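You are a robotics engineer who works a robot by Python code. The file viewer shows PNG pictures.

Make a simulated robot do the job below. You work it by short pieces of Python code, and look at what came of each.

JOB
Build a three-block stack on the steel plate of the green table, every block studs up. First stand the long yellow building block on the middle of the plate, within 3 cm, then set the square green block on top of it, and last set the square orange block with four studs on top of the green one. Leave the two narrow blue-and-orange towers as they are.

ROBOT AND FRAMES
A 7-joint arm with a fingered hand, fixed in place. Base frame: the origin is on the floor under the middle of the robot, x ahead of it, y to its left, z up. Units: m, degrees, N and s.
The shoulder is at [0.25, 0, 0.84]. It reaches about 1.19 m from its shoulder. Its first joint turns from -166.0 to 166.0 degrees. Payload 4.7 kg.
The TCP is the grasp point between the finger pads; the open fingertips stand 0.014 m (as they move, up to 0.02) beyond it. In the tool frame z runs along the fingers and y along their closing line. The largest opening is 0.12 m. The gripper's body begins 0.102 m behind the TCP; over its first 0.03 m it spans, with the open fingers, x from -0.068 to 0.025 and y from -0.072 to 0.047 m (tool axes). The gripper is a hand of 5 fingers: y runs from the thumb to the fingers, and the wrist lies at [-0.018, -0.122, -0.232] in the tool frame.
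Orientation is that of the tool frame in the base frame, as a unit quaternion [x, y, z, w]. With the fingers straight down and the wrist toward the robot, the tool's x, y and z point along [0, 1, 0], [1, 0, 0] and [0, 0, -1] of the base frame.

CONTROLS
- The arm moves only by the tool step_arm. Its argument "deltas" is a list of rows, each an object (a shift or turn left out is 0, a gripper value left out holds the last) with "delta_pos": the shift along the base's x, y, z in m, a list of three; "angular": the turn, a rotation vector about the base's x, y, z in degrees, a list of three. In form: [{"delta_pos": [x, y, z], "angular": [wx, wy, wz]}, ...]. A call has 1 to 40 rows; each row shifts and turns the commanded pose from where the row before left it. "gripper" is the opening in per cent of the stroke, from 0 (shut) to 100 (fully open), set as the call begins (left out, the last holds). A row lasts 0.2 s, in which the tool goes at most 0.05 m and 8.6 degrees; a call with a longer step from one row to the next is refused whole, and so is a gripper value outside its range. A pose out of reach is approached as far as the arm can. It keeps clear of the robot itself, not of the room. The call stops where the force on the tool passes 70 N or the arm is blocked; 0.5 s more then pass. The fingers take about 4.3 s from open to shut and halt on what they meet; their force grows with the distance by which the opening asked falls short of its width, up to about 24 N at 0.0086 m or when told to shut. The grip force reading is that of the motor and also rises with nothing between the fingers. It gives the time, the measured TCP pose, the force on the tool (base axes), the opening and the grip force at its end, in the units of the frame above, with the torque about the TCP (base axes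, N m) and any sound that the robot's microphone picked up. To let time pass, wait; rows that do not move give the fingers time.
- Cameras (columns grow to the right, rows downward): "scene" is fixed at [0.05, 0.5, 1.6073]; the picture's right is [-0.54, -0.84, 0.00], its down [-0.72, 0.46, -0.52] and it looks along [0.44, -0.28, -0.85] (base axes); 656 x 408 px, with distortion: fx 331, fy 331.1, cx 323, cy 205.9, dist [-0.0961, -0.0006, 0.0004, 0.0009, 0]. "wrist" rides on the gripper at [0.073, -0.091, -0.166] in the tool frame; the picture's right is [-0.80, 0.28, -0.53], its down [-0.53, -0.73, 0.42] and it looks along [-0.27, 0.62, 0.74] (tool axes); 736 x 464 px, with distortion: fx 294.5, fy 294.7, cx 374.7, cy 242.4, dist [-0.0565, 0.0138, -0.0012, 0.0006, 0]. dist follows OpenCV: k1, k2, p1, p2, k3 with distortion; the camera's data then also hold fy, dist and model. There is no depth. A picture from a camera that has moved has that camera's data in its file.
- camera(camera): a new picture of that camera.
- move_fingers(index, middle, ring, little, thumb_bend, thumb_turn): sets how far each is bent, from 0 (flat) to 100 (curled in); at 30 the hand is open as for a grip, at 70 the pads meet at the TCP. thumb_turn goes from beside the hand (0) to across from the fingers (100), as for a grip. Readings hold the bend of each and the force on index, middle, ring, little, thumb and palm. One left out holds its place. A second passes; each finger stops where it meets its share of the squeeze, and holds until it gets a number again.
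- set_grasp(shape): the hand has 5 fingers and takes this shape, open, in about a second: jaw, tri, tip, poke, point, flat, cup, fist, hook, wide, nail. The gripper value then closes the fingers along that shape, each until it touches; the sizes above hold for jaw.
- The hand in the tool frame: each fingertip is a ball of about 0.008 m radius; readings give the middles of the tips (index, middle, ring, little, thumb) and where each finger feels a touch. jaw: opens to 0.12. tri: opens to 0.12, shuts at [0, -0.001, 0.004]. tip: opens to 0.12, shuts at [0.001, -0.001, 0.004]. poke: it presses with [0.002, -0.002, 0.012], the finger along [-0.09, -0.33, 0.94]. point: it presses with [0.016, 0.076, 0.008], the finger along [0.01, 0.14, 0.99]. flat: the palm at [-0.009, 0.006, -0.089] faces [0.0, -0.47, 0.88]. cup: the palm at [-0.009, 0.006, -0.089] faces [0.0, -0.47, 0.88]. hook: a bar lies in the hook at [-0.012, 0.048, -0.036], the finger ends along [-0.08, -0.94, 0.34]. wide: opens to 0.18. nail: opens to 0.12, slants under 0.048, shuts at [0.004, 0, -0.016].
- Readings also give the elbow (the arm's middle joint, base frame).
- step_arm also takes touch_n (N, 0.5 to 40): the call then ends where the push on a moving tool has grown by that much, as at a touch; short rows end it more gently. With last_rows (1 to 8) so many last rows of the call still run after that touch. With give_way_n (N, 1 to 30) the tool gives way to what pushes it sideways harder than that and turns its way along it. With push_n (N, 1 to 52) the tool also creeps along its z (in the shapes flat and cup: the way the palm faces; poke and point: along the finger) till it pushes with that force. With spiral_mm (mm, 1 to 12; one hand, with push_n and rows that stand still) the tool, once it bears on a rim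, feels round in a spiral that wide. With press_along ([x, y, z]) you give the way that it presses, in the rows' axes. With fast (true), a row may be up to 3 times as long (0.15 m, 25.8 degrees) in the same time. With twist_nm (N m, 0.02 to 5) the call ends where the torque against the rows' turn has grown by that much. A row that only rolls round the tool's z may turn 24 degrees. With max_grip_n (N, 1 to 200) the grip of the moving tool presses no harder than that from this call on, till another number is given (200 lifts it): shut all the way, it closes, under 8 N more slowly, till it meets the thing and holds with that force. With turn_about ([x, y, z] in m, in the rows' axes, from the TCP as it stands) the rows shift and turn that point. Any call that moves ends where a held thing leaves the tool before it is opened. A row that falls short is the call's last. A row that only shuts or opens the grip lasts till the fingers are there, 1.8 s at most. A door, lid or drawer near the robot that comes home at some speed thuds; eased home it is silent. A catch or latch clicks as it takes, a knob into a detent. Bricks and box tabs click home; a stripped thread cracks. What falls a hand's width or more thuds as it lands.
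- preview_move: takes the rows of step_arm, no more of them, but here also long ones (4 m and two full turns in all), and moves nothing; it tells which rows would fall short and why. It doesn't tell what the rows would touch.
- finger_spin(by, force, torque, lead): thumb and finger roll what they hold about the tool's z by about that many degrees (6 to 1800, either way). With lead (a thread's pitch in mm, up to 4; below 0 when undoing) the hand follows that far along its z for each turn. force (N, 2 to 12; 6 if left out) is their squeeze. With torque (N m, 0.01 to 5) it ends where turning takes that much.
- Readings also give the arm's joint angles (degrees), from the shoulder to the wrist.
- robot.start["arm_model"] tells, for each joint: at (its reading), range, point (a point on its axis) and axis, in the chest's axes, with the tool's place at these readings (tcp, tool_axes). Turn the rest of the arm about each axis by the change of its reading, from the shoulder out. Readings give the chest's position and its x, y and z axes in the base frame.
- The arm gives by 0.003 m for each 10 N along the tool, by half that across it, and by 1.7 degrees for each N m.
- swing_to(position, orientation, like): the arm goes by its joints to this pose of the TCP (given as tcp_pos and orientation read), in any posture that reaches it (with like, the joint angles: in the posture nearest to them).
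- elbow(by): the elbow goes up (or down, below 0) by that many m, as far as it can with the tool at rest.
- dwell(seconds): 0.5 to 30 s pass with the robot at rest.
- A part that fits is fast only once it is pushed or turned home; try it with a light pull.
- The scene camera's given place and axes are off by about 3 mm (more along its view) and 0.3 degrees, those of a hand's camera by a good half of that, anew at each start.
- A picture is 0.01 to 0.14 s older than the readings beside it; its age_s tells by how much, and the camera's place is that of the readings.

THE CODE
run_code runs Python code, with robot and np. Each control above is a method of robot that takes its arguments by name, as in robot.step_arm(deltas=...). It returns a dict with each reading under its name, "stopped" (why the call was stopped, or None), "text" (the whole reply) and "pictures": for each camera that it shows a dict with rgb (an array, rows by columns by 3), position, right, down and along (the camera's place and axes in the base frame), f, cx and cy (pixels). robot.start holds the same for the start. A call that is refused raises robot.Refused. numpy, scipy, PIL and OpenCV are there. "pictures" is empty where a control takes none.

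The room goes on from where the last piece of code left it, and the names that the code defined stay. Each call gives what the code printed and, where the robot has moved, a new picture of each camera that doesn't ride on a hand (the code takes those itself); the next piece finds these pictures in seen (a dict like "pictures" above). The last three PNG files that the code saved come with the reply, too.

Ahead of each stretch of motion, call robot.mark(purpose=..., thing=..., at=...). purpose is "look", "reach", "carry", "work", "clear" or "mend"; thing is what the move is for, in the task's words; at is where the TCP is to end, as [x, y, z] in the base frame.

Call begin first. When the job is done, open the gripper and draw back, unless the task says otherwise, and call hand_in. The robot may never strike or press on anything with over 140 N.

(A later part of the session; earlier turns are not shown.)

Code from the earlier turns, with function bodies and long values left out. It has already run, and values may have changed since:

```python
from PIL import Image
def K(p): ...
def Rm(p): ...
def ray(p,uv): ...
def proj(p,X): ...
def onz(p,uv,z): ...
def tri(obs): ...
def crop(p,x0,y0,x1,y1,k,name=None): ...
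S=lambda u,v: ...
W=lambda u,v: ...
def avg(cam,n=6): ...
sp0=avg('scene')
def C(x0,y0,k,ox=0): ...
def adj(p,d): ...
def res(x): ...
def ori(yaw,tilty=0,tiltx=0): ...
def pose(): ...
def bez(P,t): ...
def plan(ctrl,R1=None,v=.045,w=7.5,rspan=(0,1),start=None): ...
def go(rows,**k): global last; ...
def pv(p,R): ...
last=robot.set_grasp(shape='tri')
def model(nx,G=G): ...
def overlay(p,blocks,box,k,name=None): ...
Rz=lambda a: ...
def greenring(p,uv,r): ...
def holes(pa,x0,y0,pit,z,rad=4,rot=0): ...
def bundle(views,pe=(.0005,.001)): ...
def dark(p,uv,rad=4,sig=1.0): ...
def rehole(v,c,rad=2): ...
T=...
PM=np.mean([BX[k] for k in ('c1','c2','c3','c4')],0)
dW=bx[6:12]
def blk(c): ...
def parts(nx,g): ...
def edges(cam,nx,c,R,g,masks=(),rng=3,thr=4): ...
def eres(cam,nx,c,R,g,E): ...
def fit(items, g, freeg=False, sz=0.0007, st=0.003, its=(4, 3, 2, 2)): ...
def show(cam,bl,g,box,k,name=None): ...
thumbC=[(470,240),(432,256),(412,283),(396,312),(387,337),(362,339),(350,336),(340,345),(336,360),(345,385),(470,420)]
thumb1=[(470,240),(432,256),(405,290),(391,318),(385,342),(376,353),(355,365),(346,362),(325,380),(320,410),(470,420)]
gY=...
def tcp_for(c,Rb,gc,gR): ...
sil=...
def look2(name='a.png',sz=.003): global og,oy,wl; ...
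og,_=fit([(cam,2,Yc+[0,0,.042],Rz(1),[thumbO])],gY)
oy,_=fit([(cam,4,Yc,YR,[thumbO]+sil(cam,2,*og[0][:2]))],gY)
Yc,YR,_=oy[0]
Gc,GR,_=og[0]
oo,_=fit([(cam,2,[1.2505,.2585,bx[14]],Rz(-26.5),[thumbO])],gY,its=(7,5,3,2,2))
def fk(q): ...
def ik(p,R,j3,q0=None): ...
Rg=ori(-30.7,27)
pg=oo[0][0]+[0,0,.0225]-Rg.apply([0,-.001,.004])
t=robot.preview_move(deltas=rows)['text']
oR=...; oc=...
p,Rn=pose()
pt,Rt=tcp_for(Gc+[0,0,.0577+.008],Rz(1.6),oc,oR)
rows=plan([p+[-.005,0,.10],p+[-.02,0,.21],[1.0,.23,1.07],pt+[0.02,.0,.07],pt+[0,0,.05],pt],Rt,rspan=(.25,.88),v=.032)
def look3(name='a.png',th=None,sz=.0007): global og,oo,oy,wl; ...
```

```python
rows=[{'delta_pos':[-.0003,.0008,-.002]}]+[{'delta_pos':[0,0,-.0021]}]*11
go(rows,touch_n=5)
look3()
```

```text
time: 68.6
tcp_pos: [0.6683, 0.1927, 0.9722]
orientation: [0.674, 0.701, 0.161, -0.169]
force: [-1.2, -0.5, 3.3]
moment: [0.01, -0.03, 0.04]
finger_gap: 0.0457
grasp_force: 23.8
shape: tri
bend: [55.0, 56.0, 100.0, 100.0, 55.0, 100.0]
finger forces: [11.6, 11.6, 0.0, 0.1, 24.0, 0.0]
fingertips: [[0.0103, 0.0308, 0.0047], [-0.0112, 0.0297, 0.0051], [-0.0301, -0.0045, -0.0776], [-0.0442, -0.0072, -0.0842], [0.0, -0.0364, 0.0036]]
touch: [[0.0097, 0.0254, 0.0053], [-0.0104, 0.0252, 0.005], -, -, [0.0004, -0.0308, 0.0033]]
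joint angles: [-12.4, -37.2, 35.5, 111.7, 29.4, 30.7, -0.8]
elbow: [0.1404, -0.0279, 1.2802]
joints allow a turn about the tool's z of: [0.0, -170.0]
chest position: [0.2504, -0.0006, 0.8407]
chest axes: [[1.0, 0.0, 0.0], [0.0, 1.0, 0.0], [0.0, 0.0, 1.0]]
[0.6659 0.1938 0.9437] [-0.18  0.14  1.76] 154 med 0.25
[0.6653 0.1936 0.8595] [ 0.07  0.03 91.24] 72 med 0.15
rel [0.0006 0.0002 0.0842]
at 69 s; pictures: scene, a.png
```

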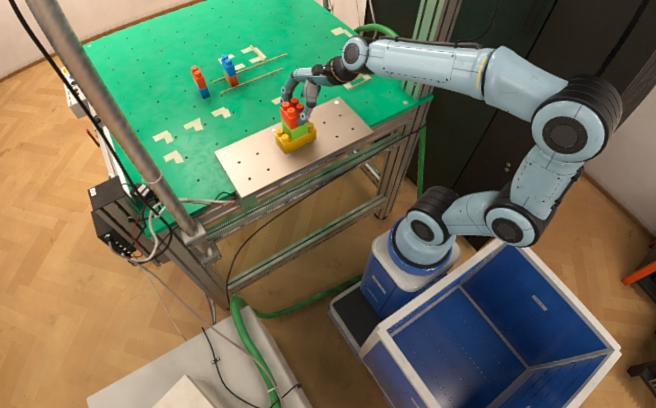

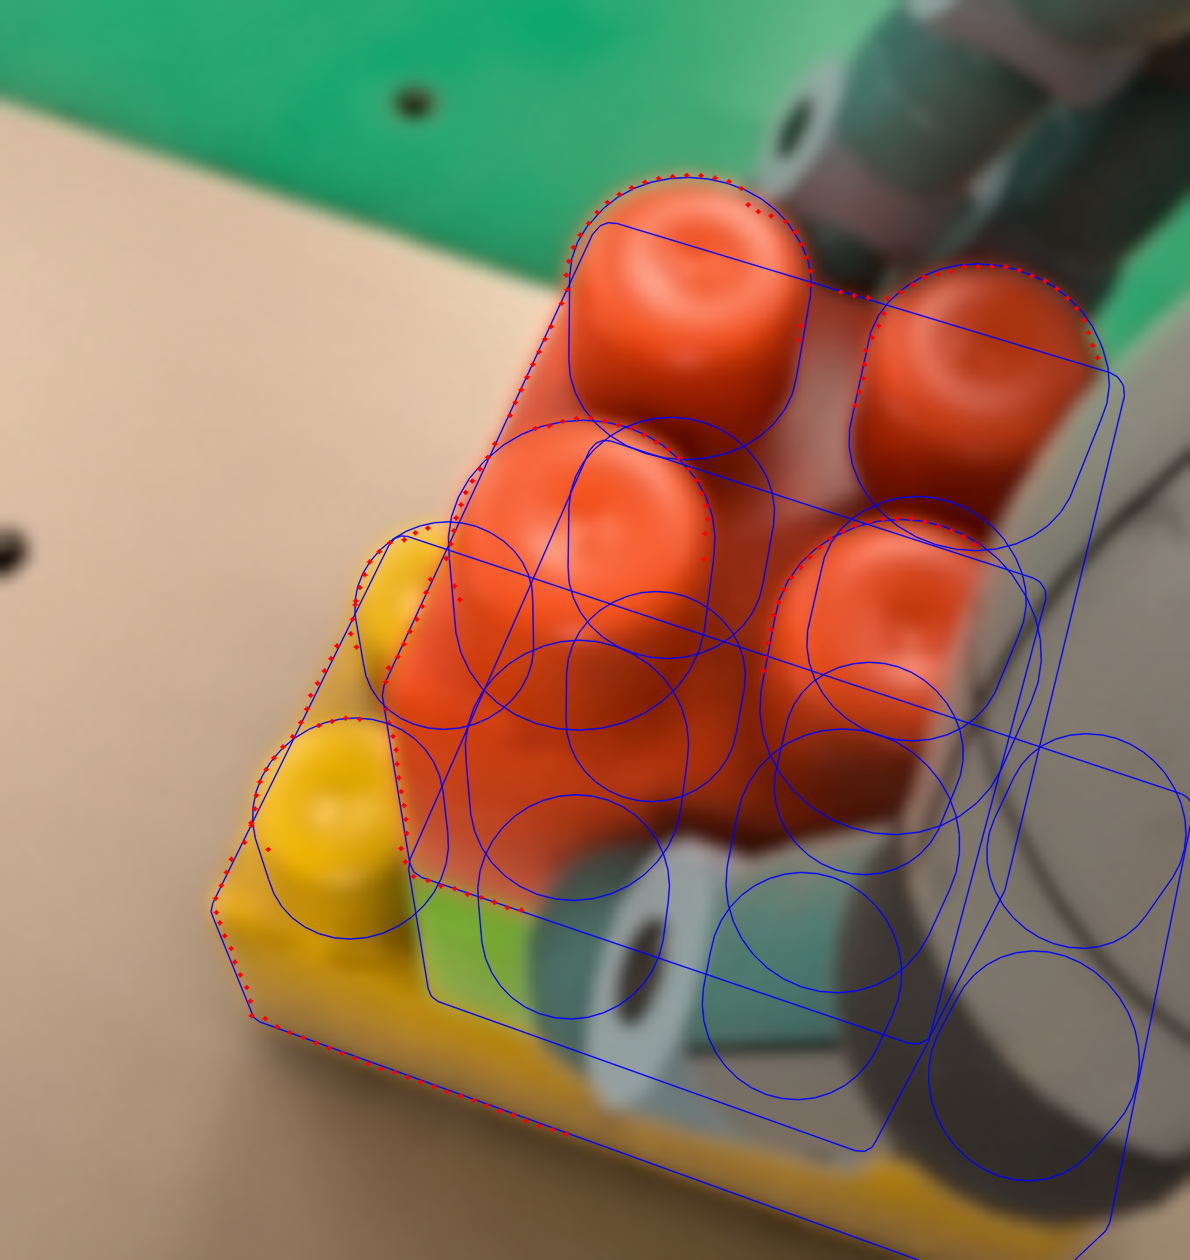

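```python
robot.mark(purpose='work',thing='square orange block with four studs',at=[.6683,.1927,.970])
go([{'delta_pos':[0,0,-.0015]}]*6)
look3('b.png')
if not last['stopped']:
    go([{'delta_pos':[0,0,.0145/6]}]*6)
    Yc=oy[0][0]+[0,0,.0015]
    look3(sz=.004)
```

```text
time: 70.0
tcp_pos: [0.6699, 0.1913, 0.9704]
orientation: [0.674, 0.701, 0.166, -0.166]
force: [-0.6, -1.1, 15.5]
moment: [0.0, 0.03, 0.08]
finger_gap: 0.0453
grasp_force: 23.8
shape: tri
bend: [55.0, 56.0, 100.0, 100.0, 55.0, 100.0]
finger forces: [11.8, 11.8, 0.0, 0.0, 24.4, 0.0]
fingertips: [[0.0109, 0.03, 0.0057], [-0.0101, 0.0303, 0.0047], [-0.0301, -0.0045, -0.0776], [-0.0442, -0.0072, -0.0842], [0.001, -0.0374, 0.0037]]
touch: [[0.0115, 0.0251, 0.0049], [-0.0108, 0.0255, 0.0048], -, -, [0.0005, -0.0312, 0.0036]]
joint angles: [-12.2, -37.5, 36.0, 112.0, 30.4, 30.1, -2.0]
elbow: [0.1413, -0.0236, 1.2797]
joints allow a turn about the tool's z of: [0.0, -170.0]
chest position: [0.2502, -0.0007, 0.8408]
chest axes: [[1.0, -0.0001, 0.0003], [0.0001, 1.0, 0.0001], [-0.0003, -0.0001, 1.0]]
[0.667  0.1928 0.9431] [ 0.07 -0.19  1.74] 159 med 0.27
[0.6667 0.1926 0.8595] [ 0.07  0.03 91.34] 74 med 0.21
rel [0.0004 0.0002 0.0836]
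time: 71.7
tcp_pos: [0.6683, 0.1916, 0.9744]
orientation: [0.674, 0.7, 0.162, -0.169]
force: [-0.4, -0.9, -2.0]
moment: [-0.01, 0.01, 0.05]
finger_gap: 0.0447
grasp_force: 23.8
shape: tri
bend: [55.0, 56.0, 100.0, 100.0, 55.0, 100.0]
finger forces: [11.4, 11.4, 0.1, 0.0, 22.9, 0.0]
fingertips: [[0.0109, 0.03, 0.0057], [-0.0104, 0.0302, 0.0055], [-0.0301, -0.0045, -0.0776], [-0.0442, -0.0072, -0.0842], [0.001, -0.0374, 0.0037]]
touch: [[0.0115, 0.0256, 0.0045], [-0.0104, 0.0247, 0.0047], -, -, [0.001, -0.0304, 0.0043]]
joint angles: [-12.4, -37.2, 35.1, 111.7, 29.1, 30.9, -0.4]
elbow: [0.14, -0.0253, 1.2775]
joints allow a turn about the tool's z of: [0.0, -170.0]
chest position: [0.2505, -0.0006, 0.8407]
chest axes: [[1.0, 0.0001, -0.0001], [-0.0001, 1.0, 0.0], [0.0001, 0.0, 1.0]]
[0.6661 0.1947 0.9472] [0.33 0.4  1.46] 155 med 0.24
[0.6651 0.1954 0.8634] [ 0.14  0.02 90.85] 74 med 0.21
rel [ 0.0011 -0.0006  0.0838]
at 72 s; pictures: scene, b.png, a.png
```

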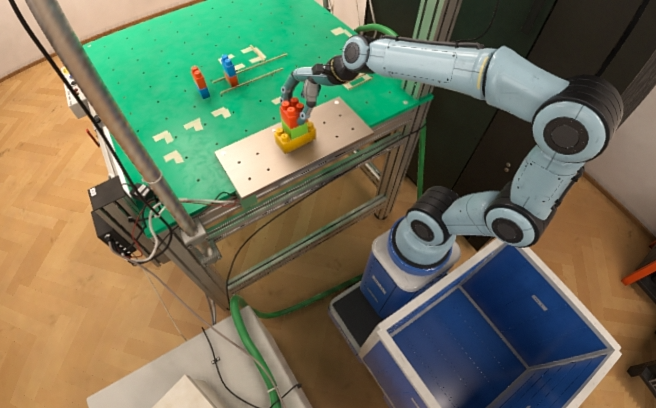

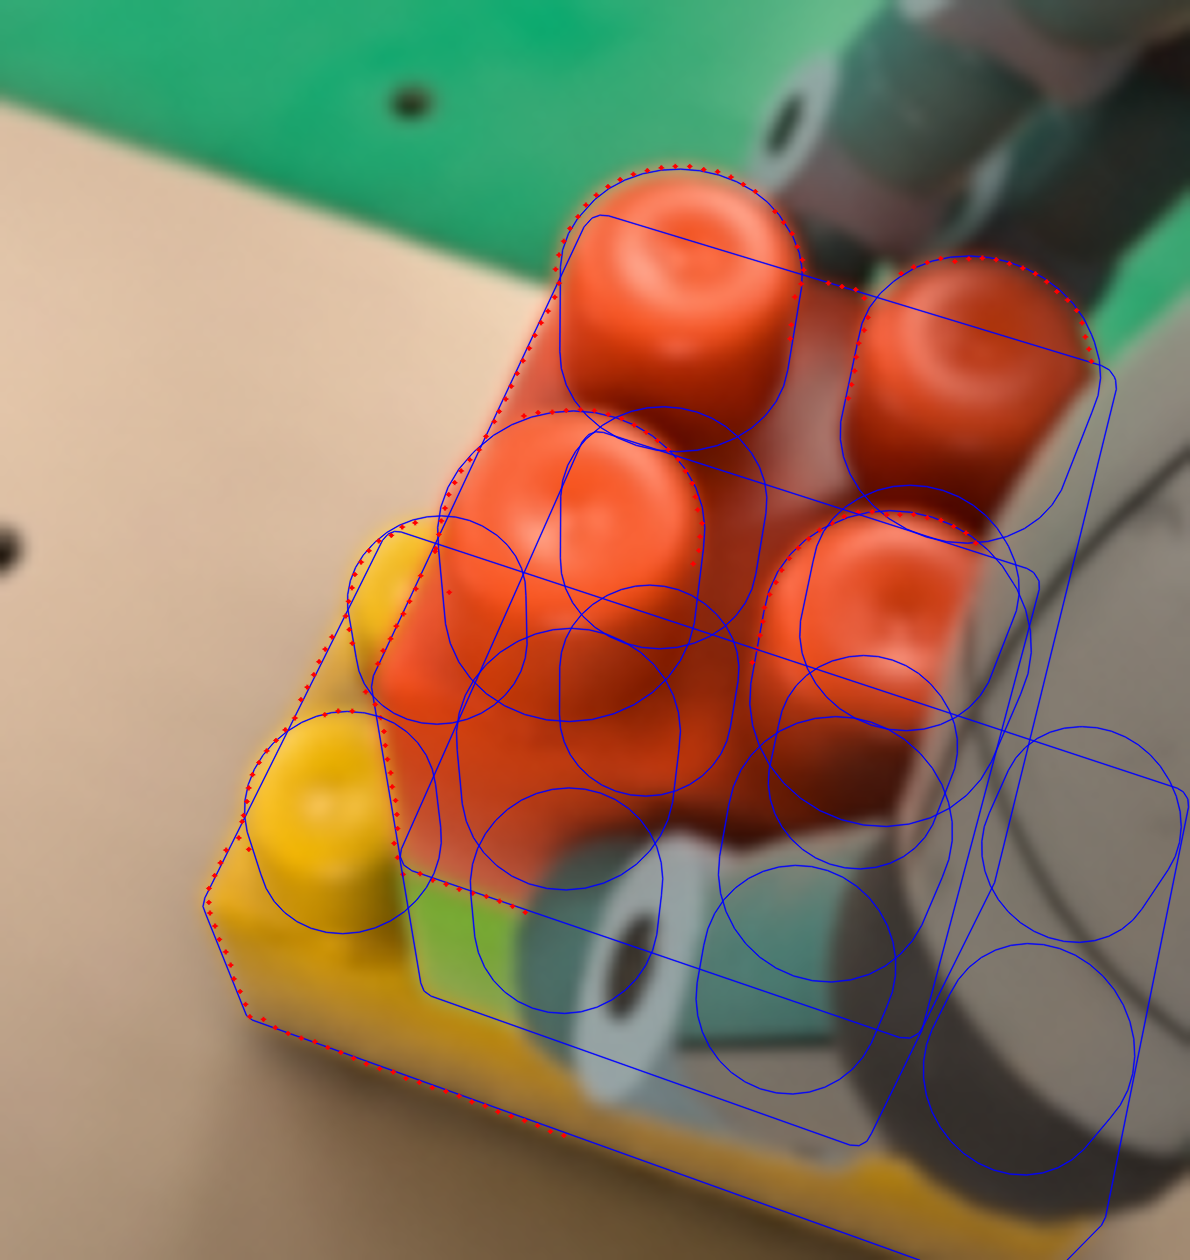

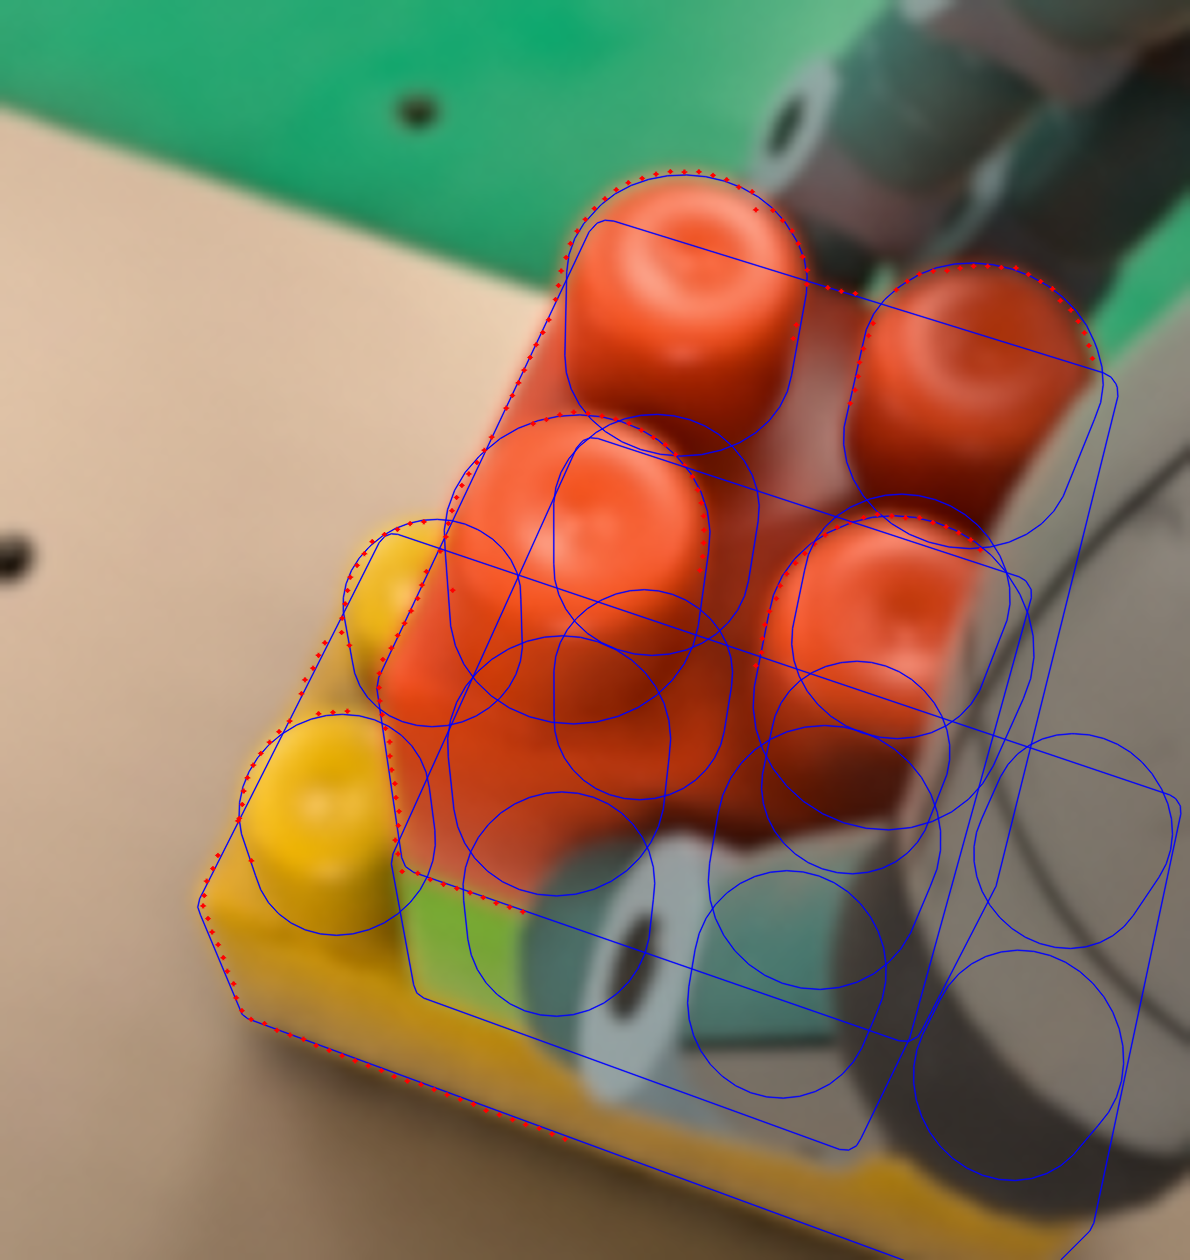

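```python
go([{'delta_pos':[0,0,-.0015]}]*3)
robot.mark(purpose='clear',thing='square orange block with four studs',at=[.655,.12,1.12])
go([{}],gripper=70)
p,_=pose()
rows=plan([p+[0,-.012,.08],[.655,.12,1.12]],v=.03)
t=robot.preview_move(deltas=rows)['text'];print(t)
if t.startswith('every') and last['finger_gap']>.07:
    go(rows,gripper=100)
    wf=avg('wrist');sf=avg('scene');cam=adj(wf,dW)
    oo,_=fit([(cam,2,[.6665,.1935,.9435],Rz(1.5),[thumb1])],gY,sz=.002,st=.02)
    crop(wf,0,0,736,464,2,'a.png')
    Image.fromarray(np.vstack([crop(sp0,160,20,400,210,4),crop(sf,160,20,400,210,4)])).save('b.png')
    print('from plate middle',oo[0][0]-PM)
```

```text
time: 72.7
tcp_pos: [0.6682, 0.1923, 0.9708]
orientation: [0.675, 0.7, 0.162, -0.169]
force: [0.7, 0.8, -0.6]
moment: [0.02, -0.04, -0.03]
finger_gap: 0.0447
grasp_force: 24.0
shape: tri
bend: [55.0, 56.0, 100.0, 100.0, 55.0, 100.0]
finger forces: [11.5, 11.4, 0.0, 0.0, 23.0, 0.0]
fingertips: [[0.0109, 0.03, 0.0057], [-0.0104, 0.0302, 0.0055], [-0.0301, -0.0045, -0.0776], [-0.0442, -0.0072, -0.0842], [0.001, -0.0374, 0.0037]]
touch: [[0.0115, 0.0253, 0.0051], [-0.0094, 0.025, 0.0052], -, -, [0.0006, -0.0313, 0.0038]]
joint angles: [-12.4, -37.2, 35.5, 111.9, 29.6, 30.5, -0.9]
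elbow: [0.1394, -0.0233, 1.2792]
joints allow a turn about the tool's z of: [0.0, -170.0]
chest position: [0.2505, -0.0006, 0.8407]
chest axes: [[1.0, 0.0, -0.0001], [0.0, 1.0, 0.0], [0.0001, 0.0, 1.0]]
time: 74.6
tcp_pos: [0.6681, 0.1922, 0.9708]
orientation: [0.674, 0.701, 0.162, -0.169]
force: [-0.3, 0.3, 0.3]
mean force: [-0.15, 0.29, -0.13]
moment: [0.01, -0.05, 0.01]
finger_gap: 0.0868
grasp_force: 0.1
shape: tri
bend: [42.0, 42.0, 95.0, 96.0, 41.0, 99.0]
finger forces: [0.0, 0.1, 0.0, 0.0, 0.0, 0.0]
fingertips: [[0.01, 0.0506, 0.005], [-0.0102, 0.0504, 0.0049], [-0.0295, -0.0076, -0.0662], [-0.0428, -0.0099, -0.0735], [-0.0004, -0.0526, 0.0036]]
joint angles: [-12.4, -37.3, 35.5, 111.9, 29.6, 30.5, -0.9]
elbow: [0.1394, -0.0233, 1.2792]
joints allow a turn about the tool's z of: [0.0, -170.0]
chest position: [0.2505, -0.0006, 0.8407]
chest axes: [[1.0, 0.0, -0.0001], [0.0, 1.0, 0.0], [0.0001, 0.0, 1.0]]
every row is in reach
fingertips at the last pose, as now bent (base frame): [[0.706, 0.133, 1.12], [0.706, 0.115, 1.111], [0.65, 0.063, 1.165], [0.648, 0.048, 1.166], [0.604, 0.12, 1.116]]
time: 77.0
tcp_pos: [0.6552, 0.1202, 1.1196]
orientation: [0.675, 0.7, 0.162, -0.168]
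force: [-1.1, 0.6, 0.8]
moment: [0.0, 0.0, 0.0]
finger_gap: 0.1146
grasp_force: 0.1
shape: tri
bend: [31.0, 30.0, 95.0, 96.0, 33.0, 97.0]
finger forces: [0.0, 0.0, 0.0, 0.0, 0.0, 0.0]
fingertips: [[0.01, 0.0657, 0.0049], [-0.0095, 0.0678, 0.0043], [-0.0295, -0.0076, -0.0662], [-0.0428, -0.0099, -0.0735], [-0.0003, -0.0699, 0.0021]]
joint angles: [1.3, -35.8, 25.2, 101.9, 29.7, 53.6, -4.5]
elbow: [0.1024, -0.0003, 1.2847]
joints allow a turn about the tool's z of: [130.0, -130.0]
chest position: [0.2505, -0.0006, 0.8407]
chest axes: [[1.0, 0.0, -0.0001], [0.0, 1.0, 0.0], [0.0001, 0.0, 1.0]]
[0.6657 0.1962 0.9399] [-0.02  0.09  1.6 ] 144 med 0.17
from plate middle [-0.0009  0.0014  0.0788]
at 77 s; pictures: scene, a.png, b.png
```

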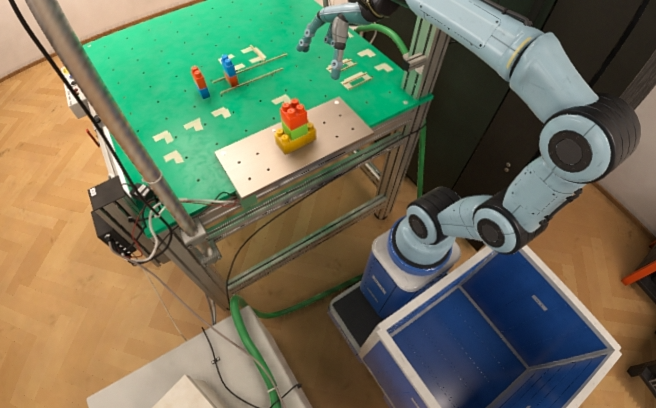

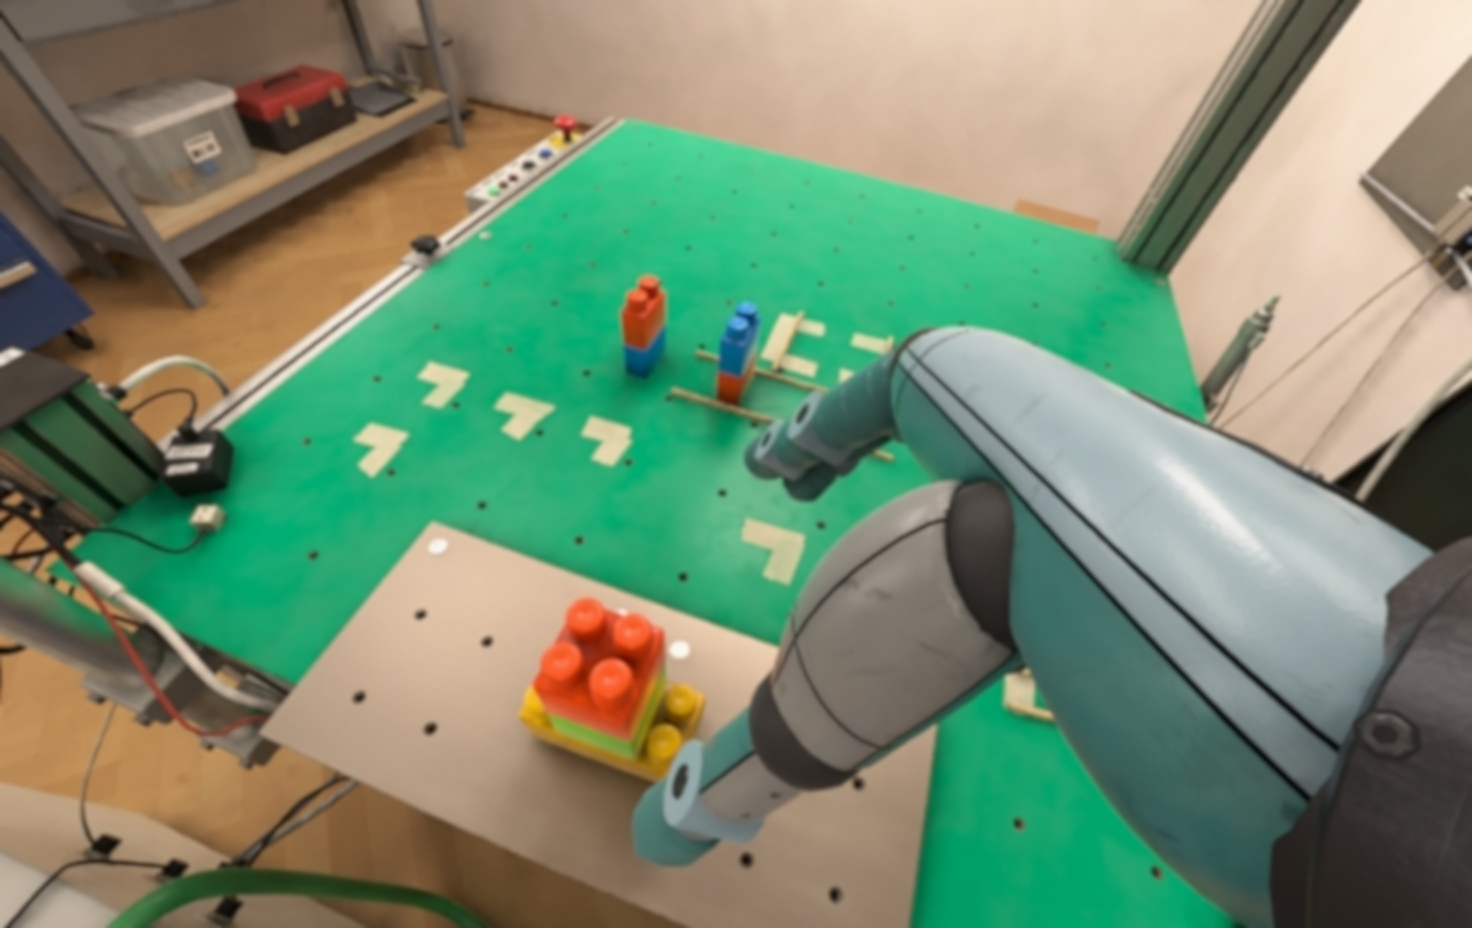

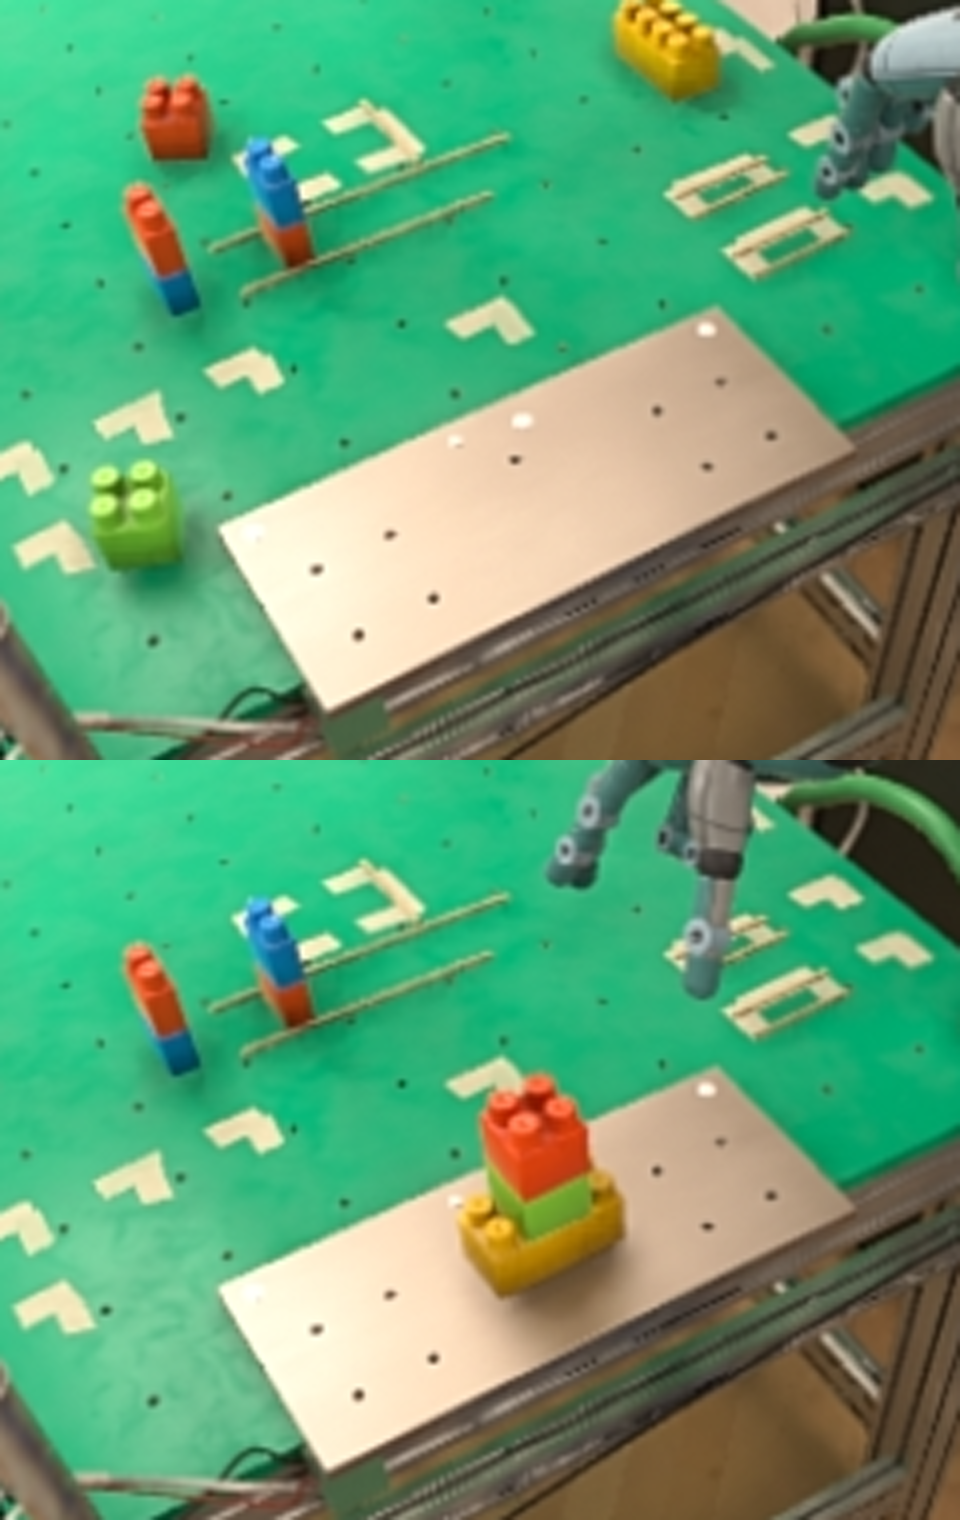

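Request:
hand_in()

```text
Handed in.
```

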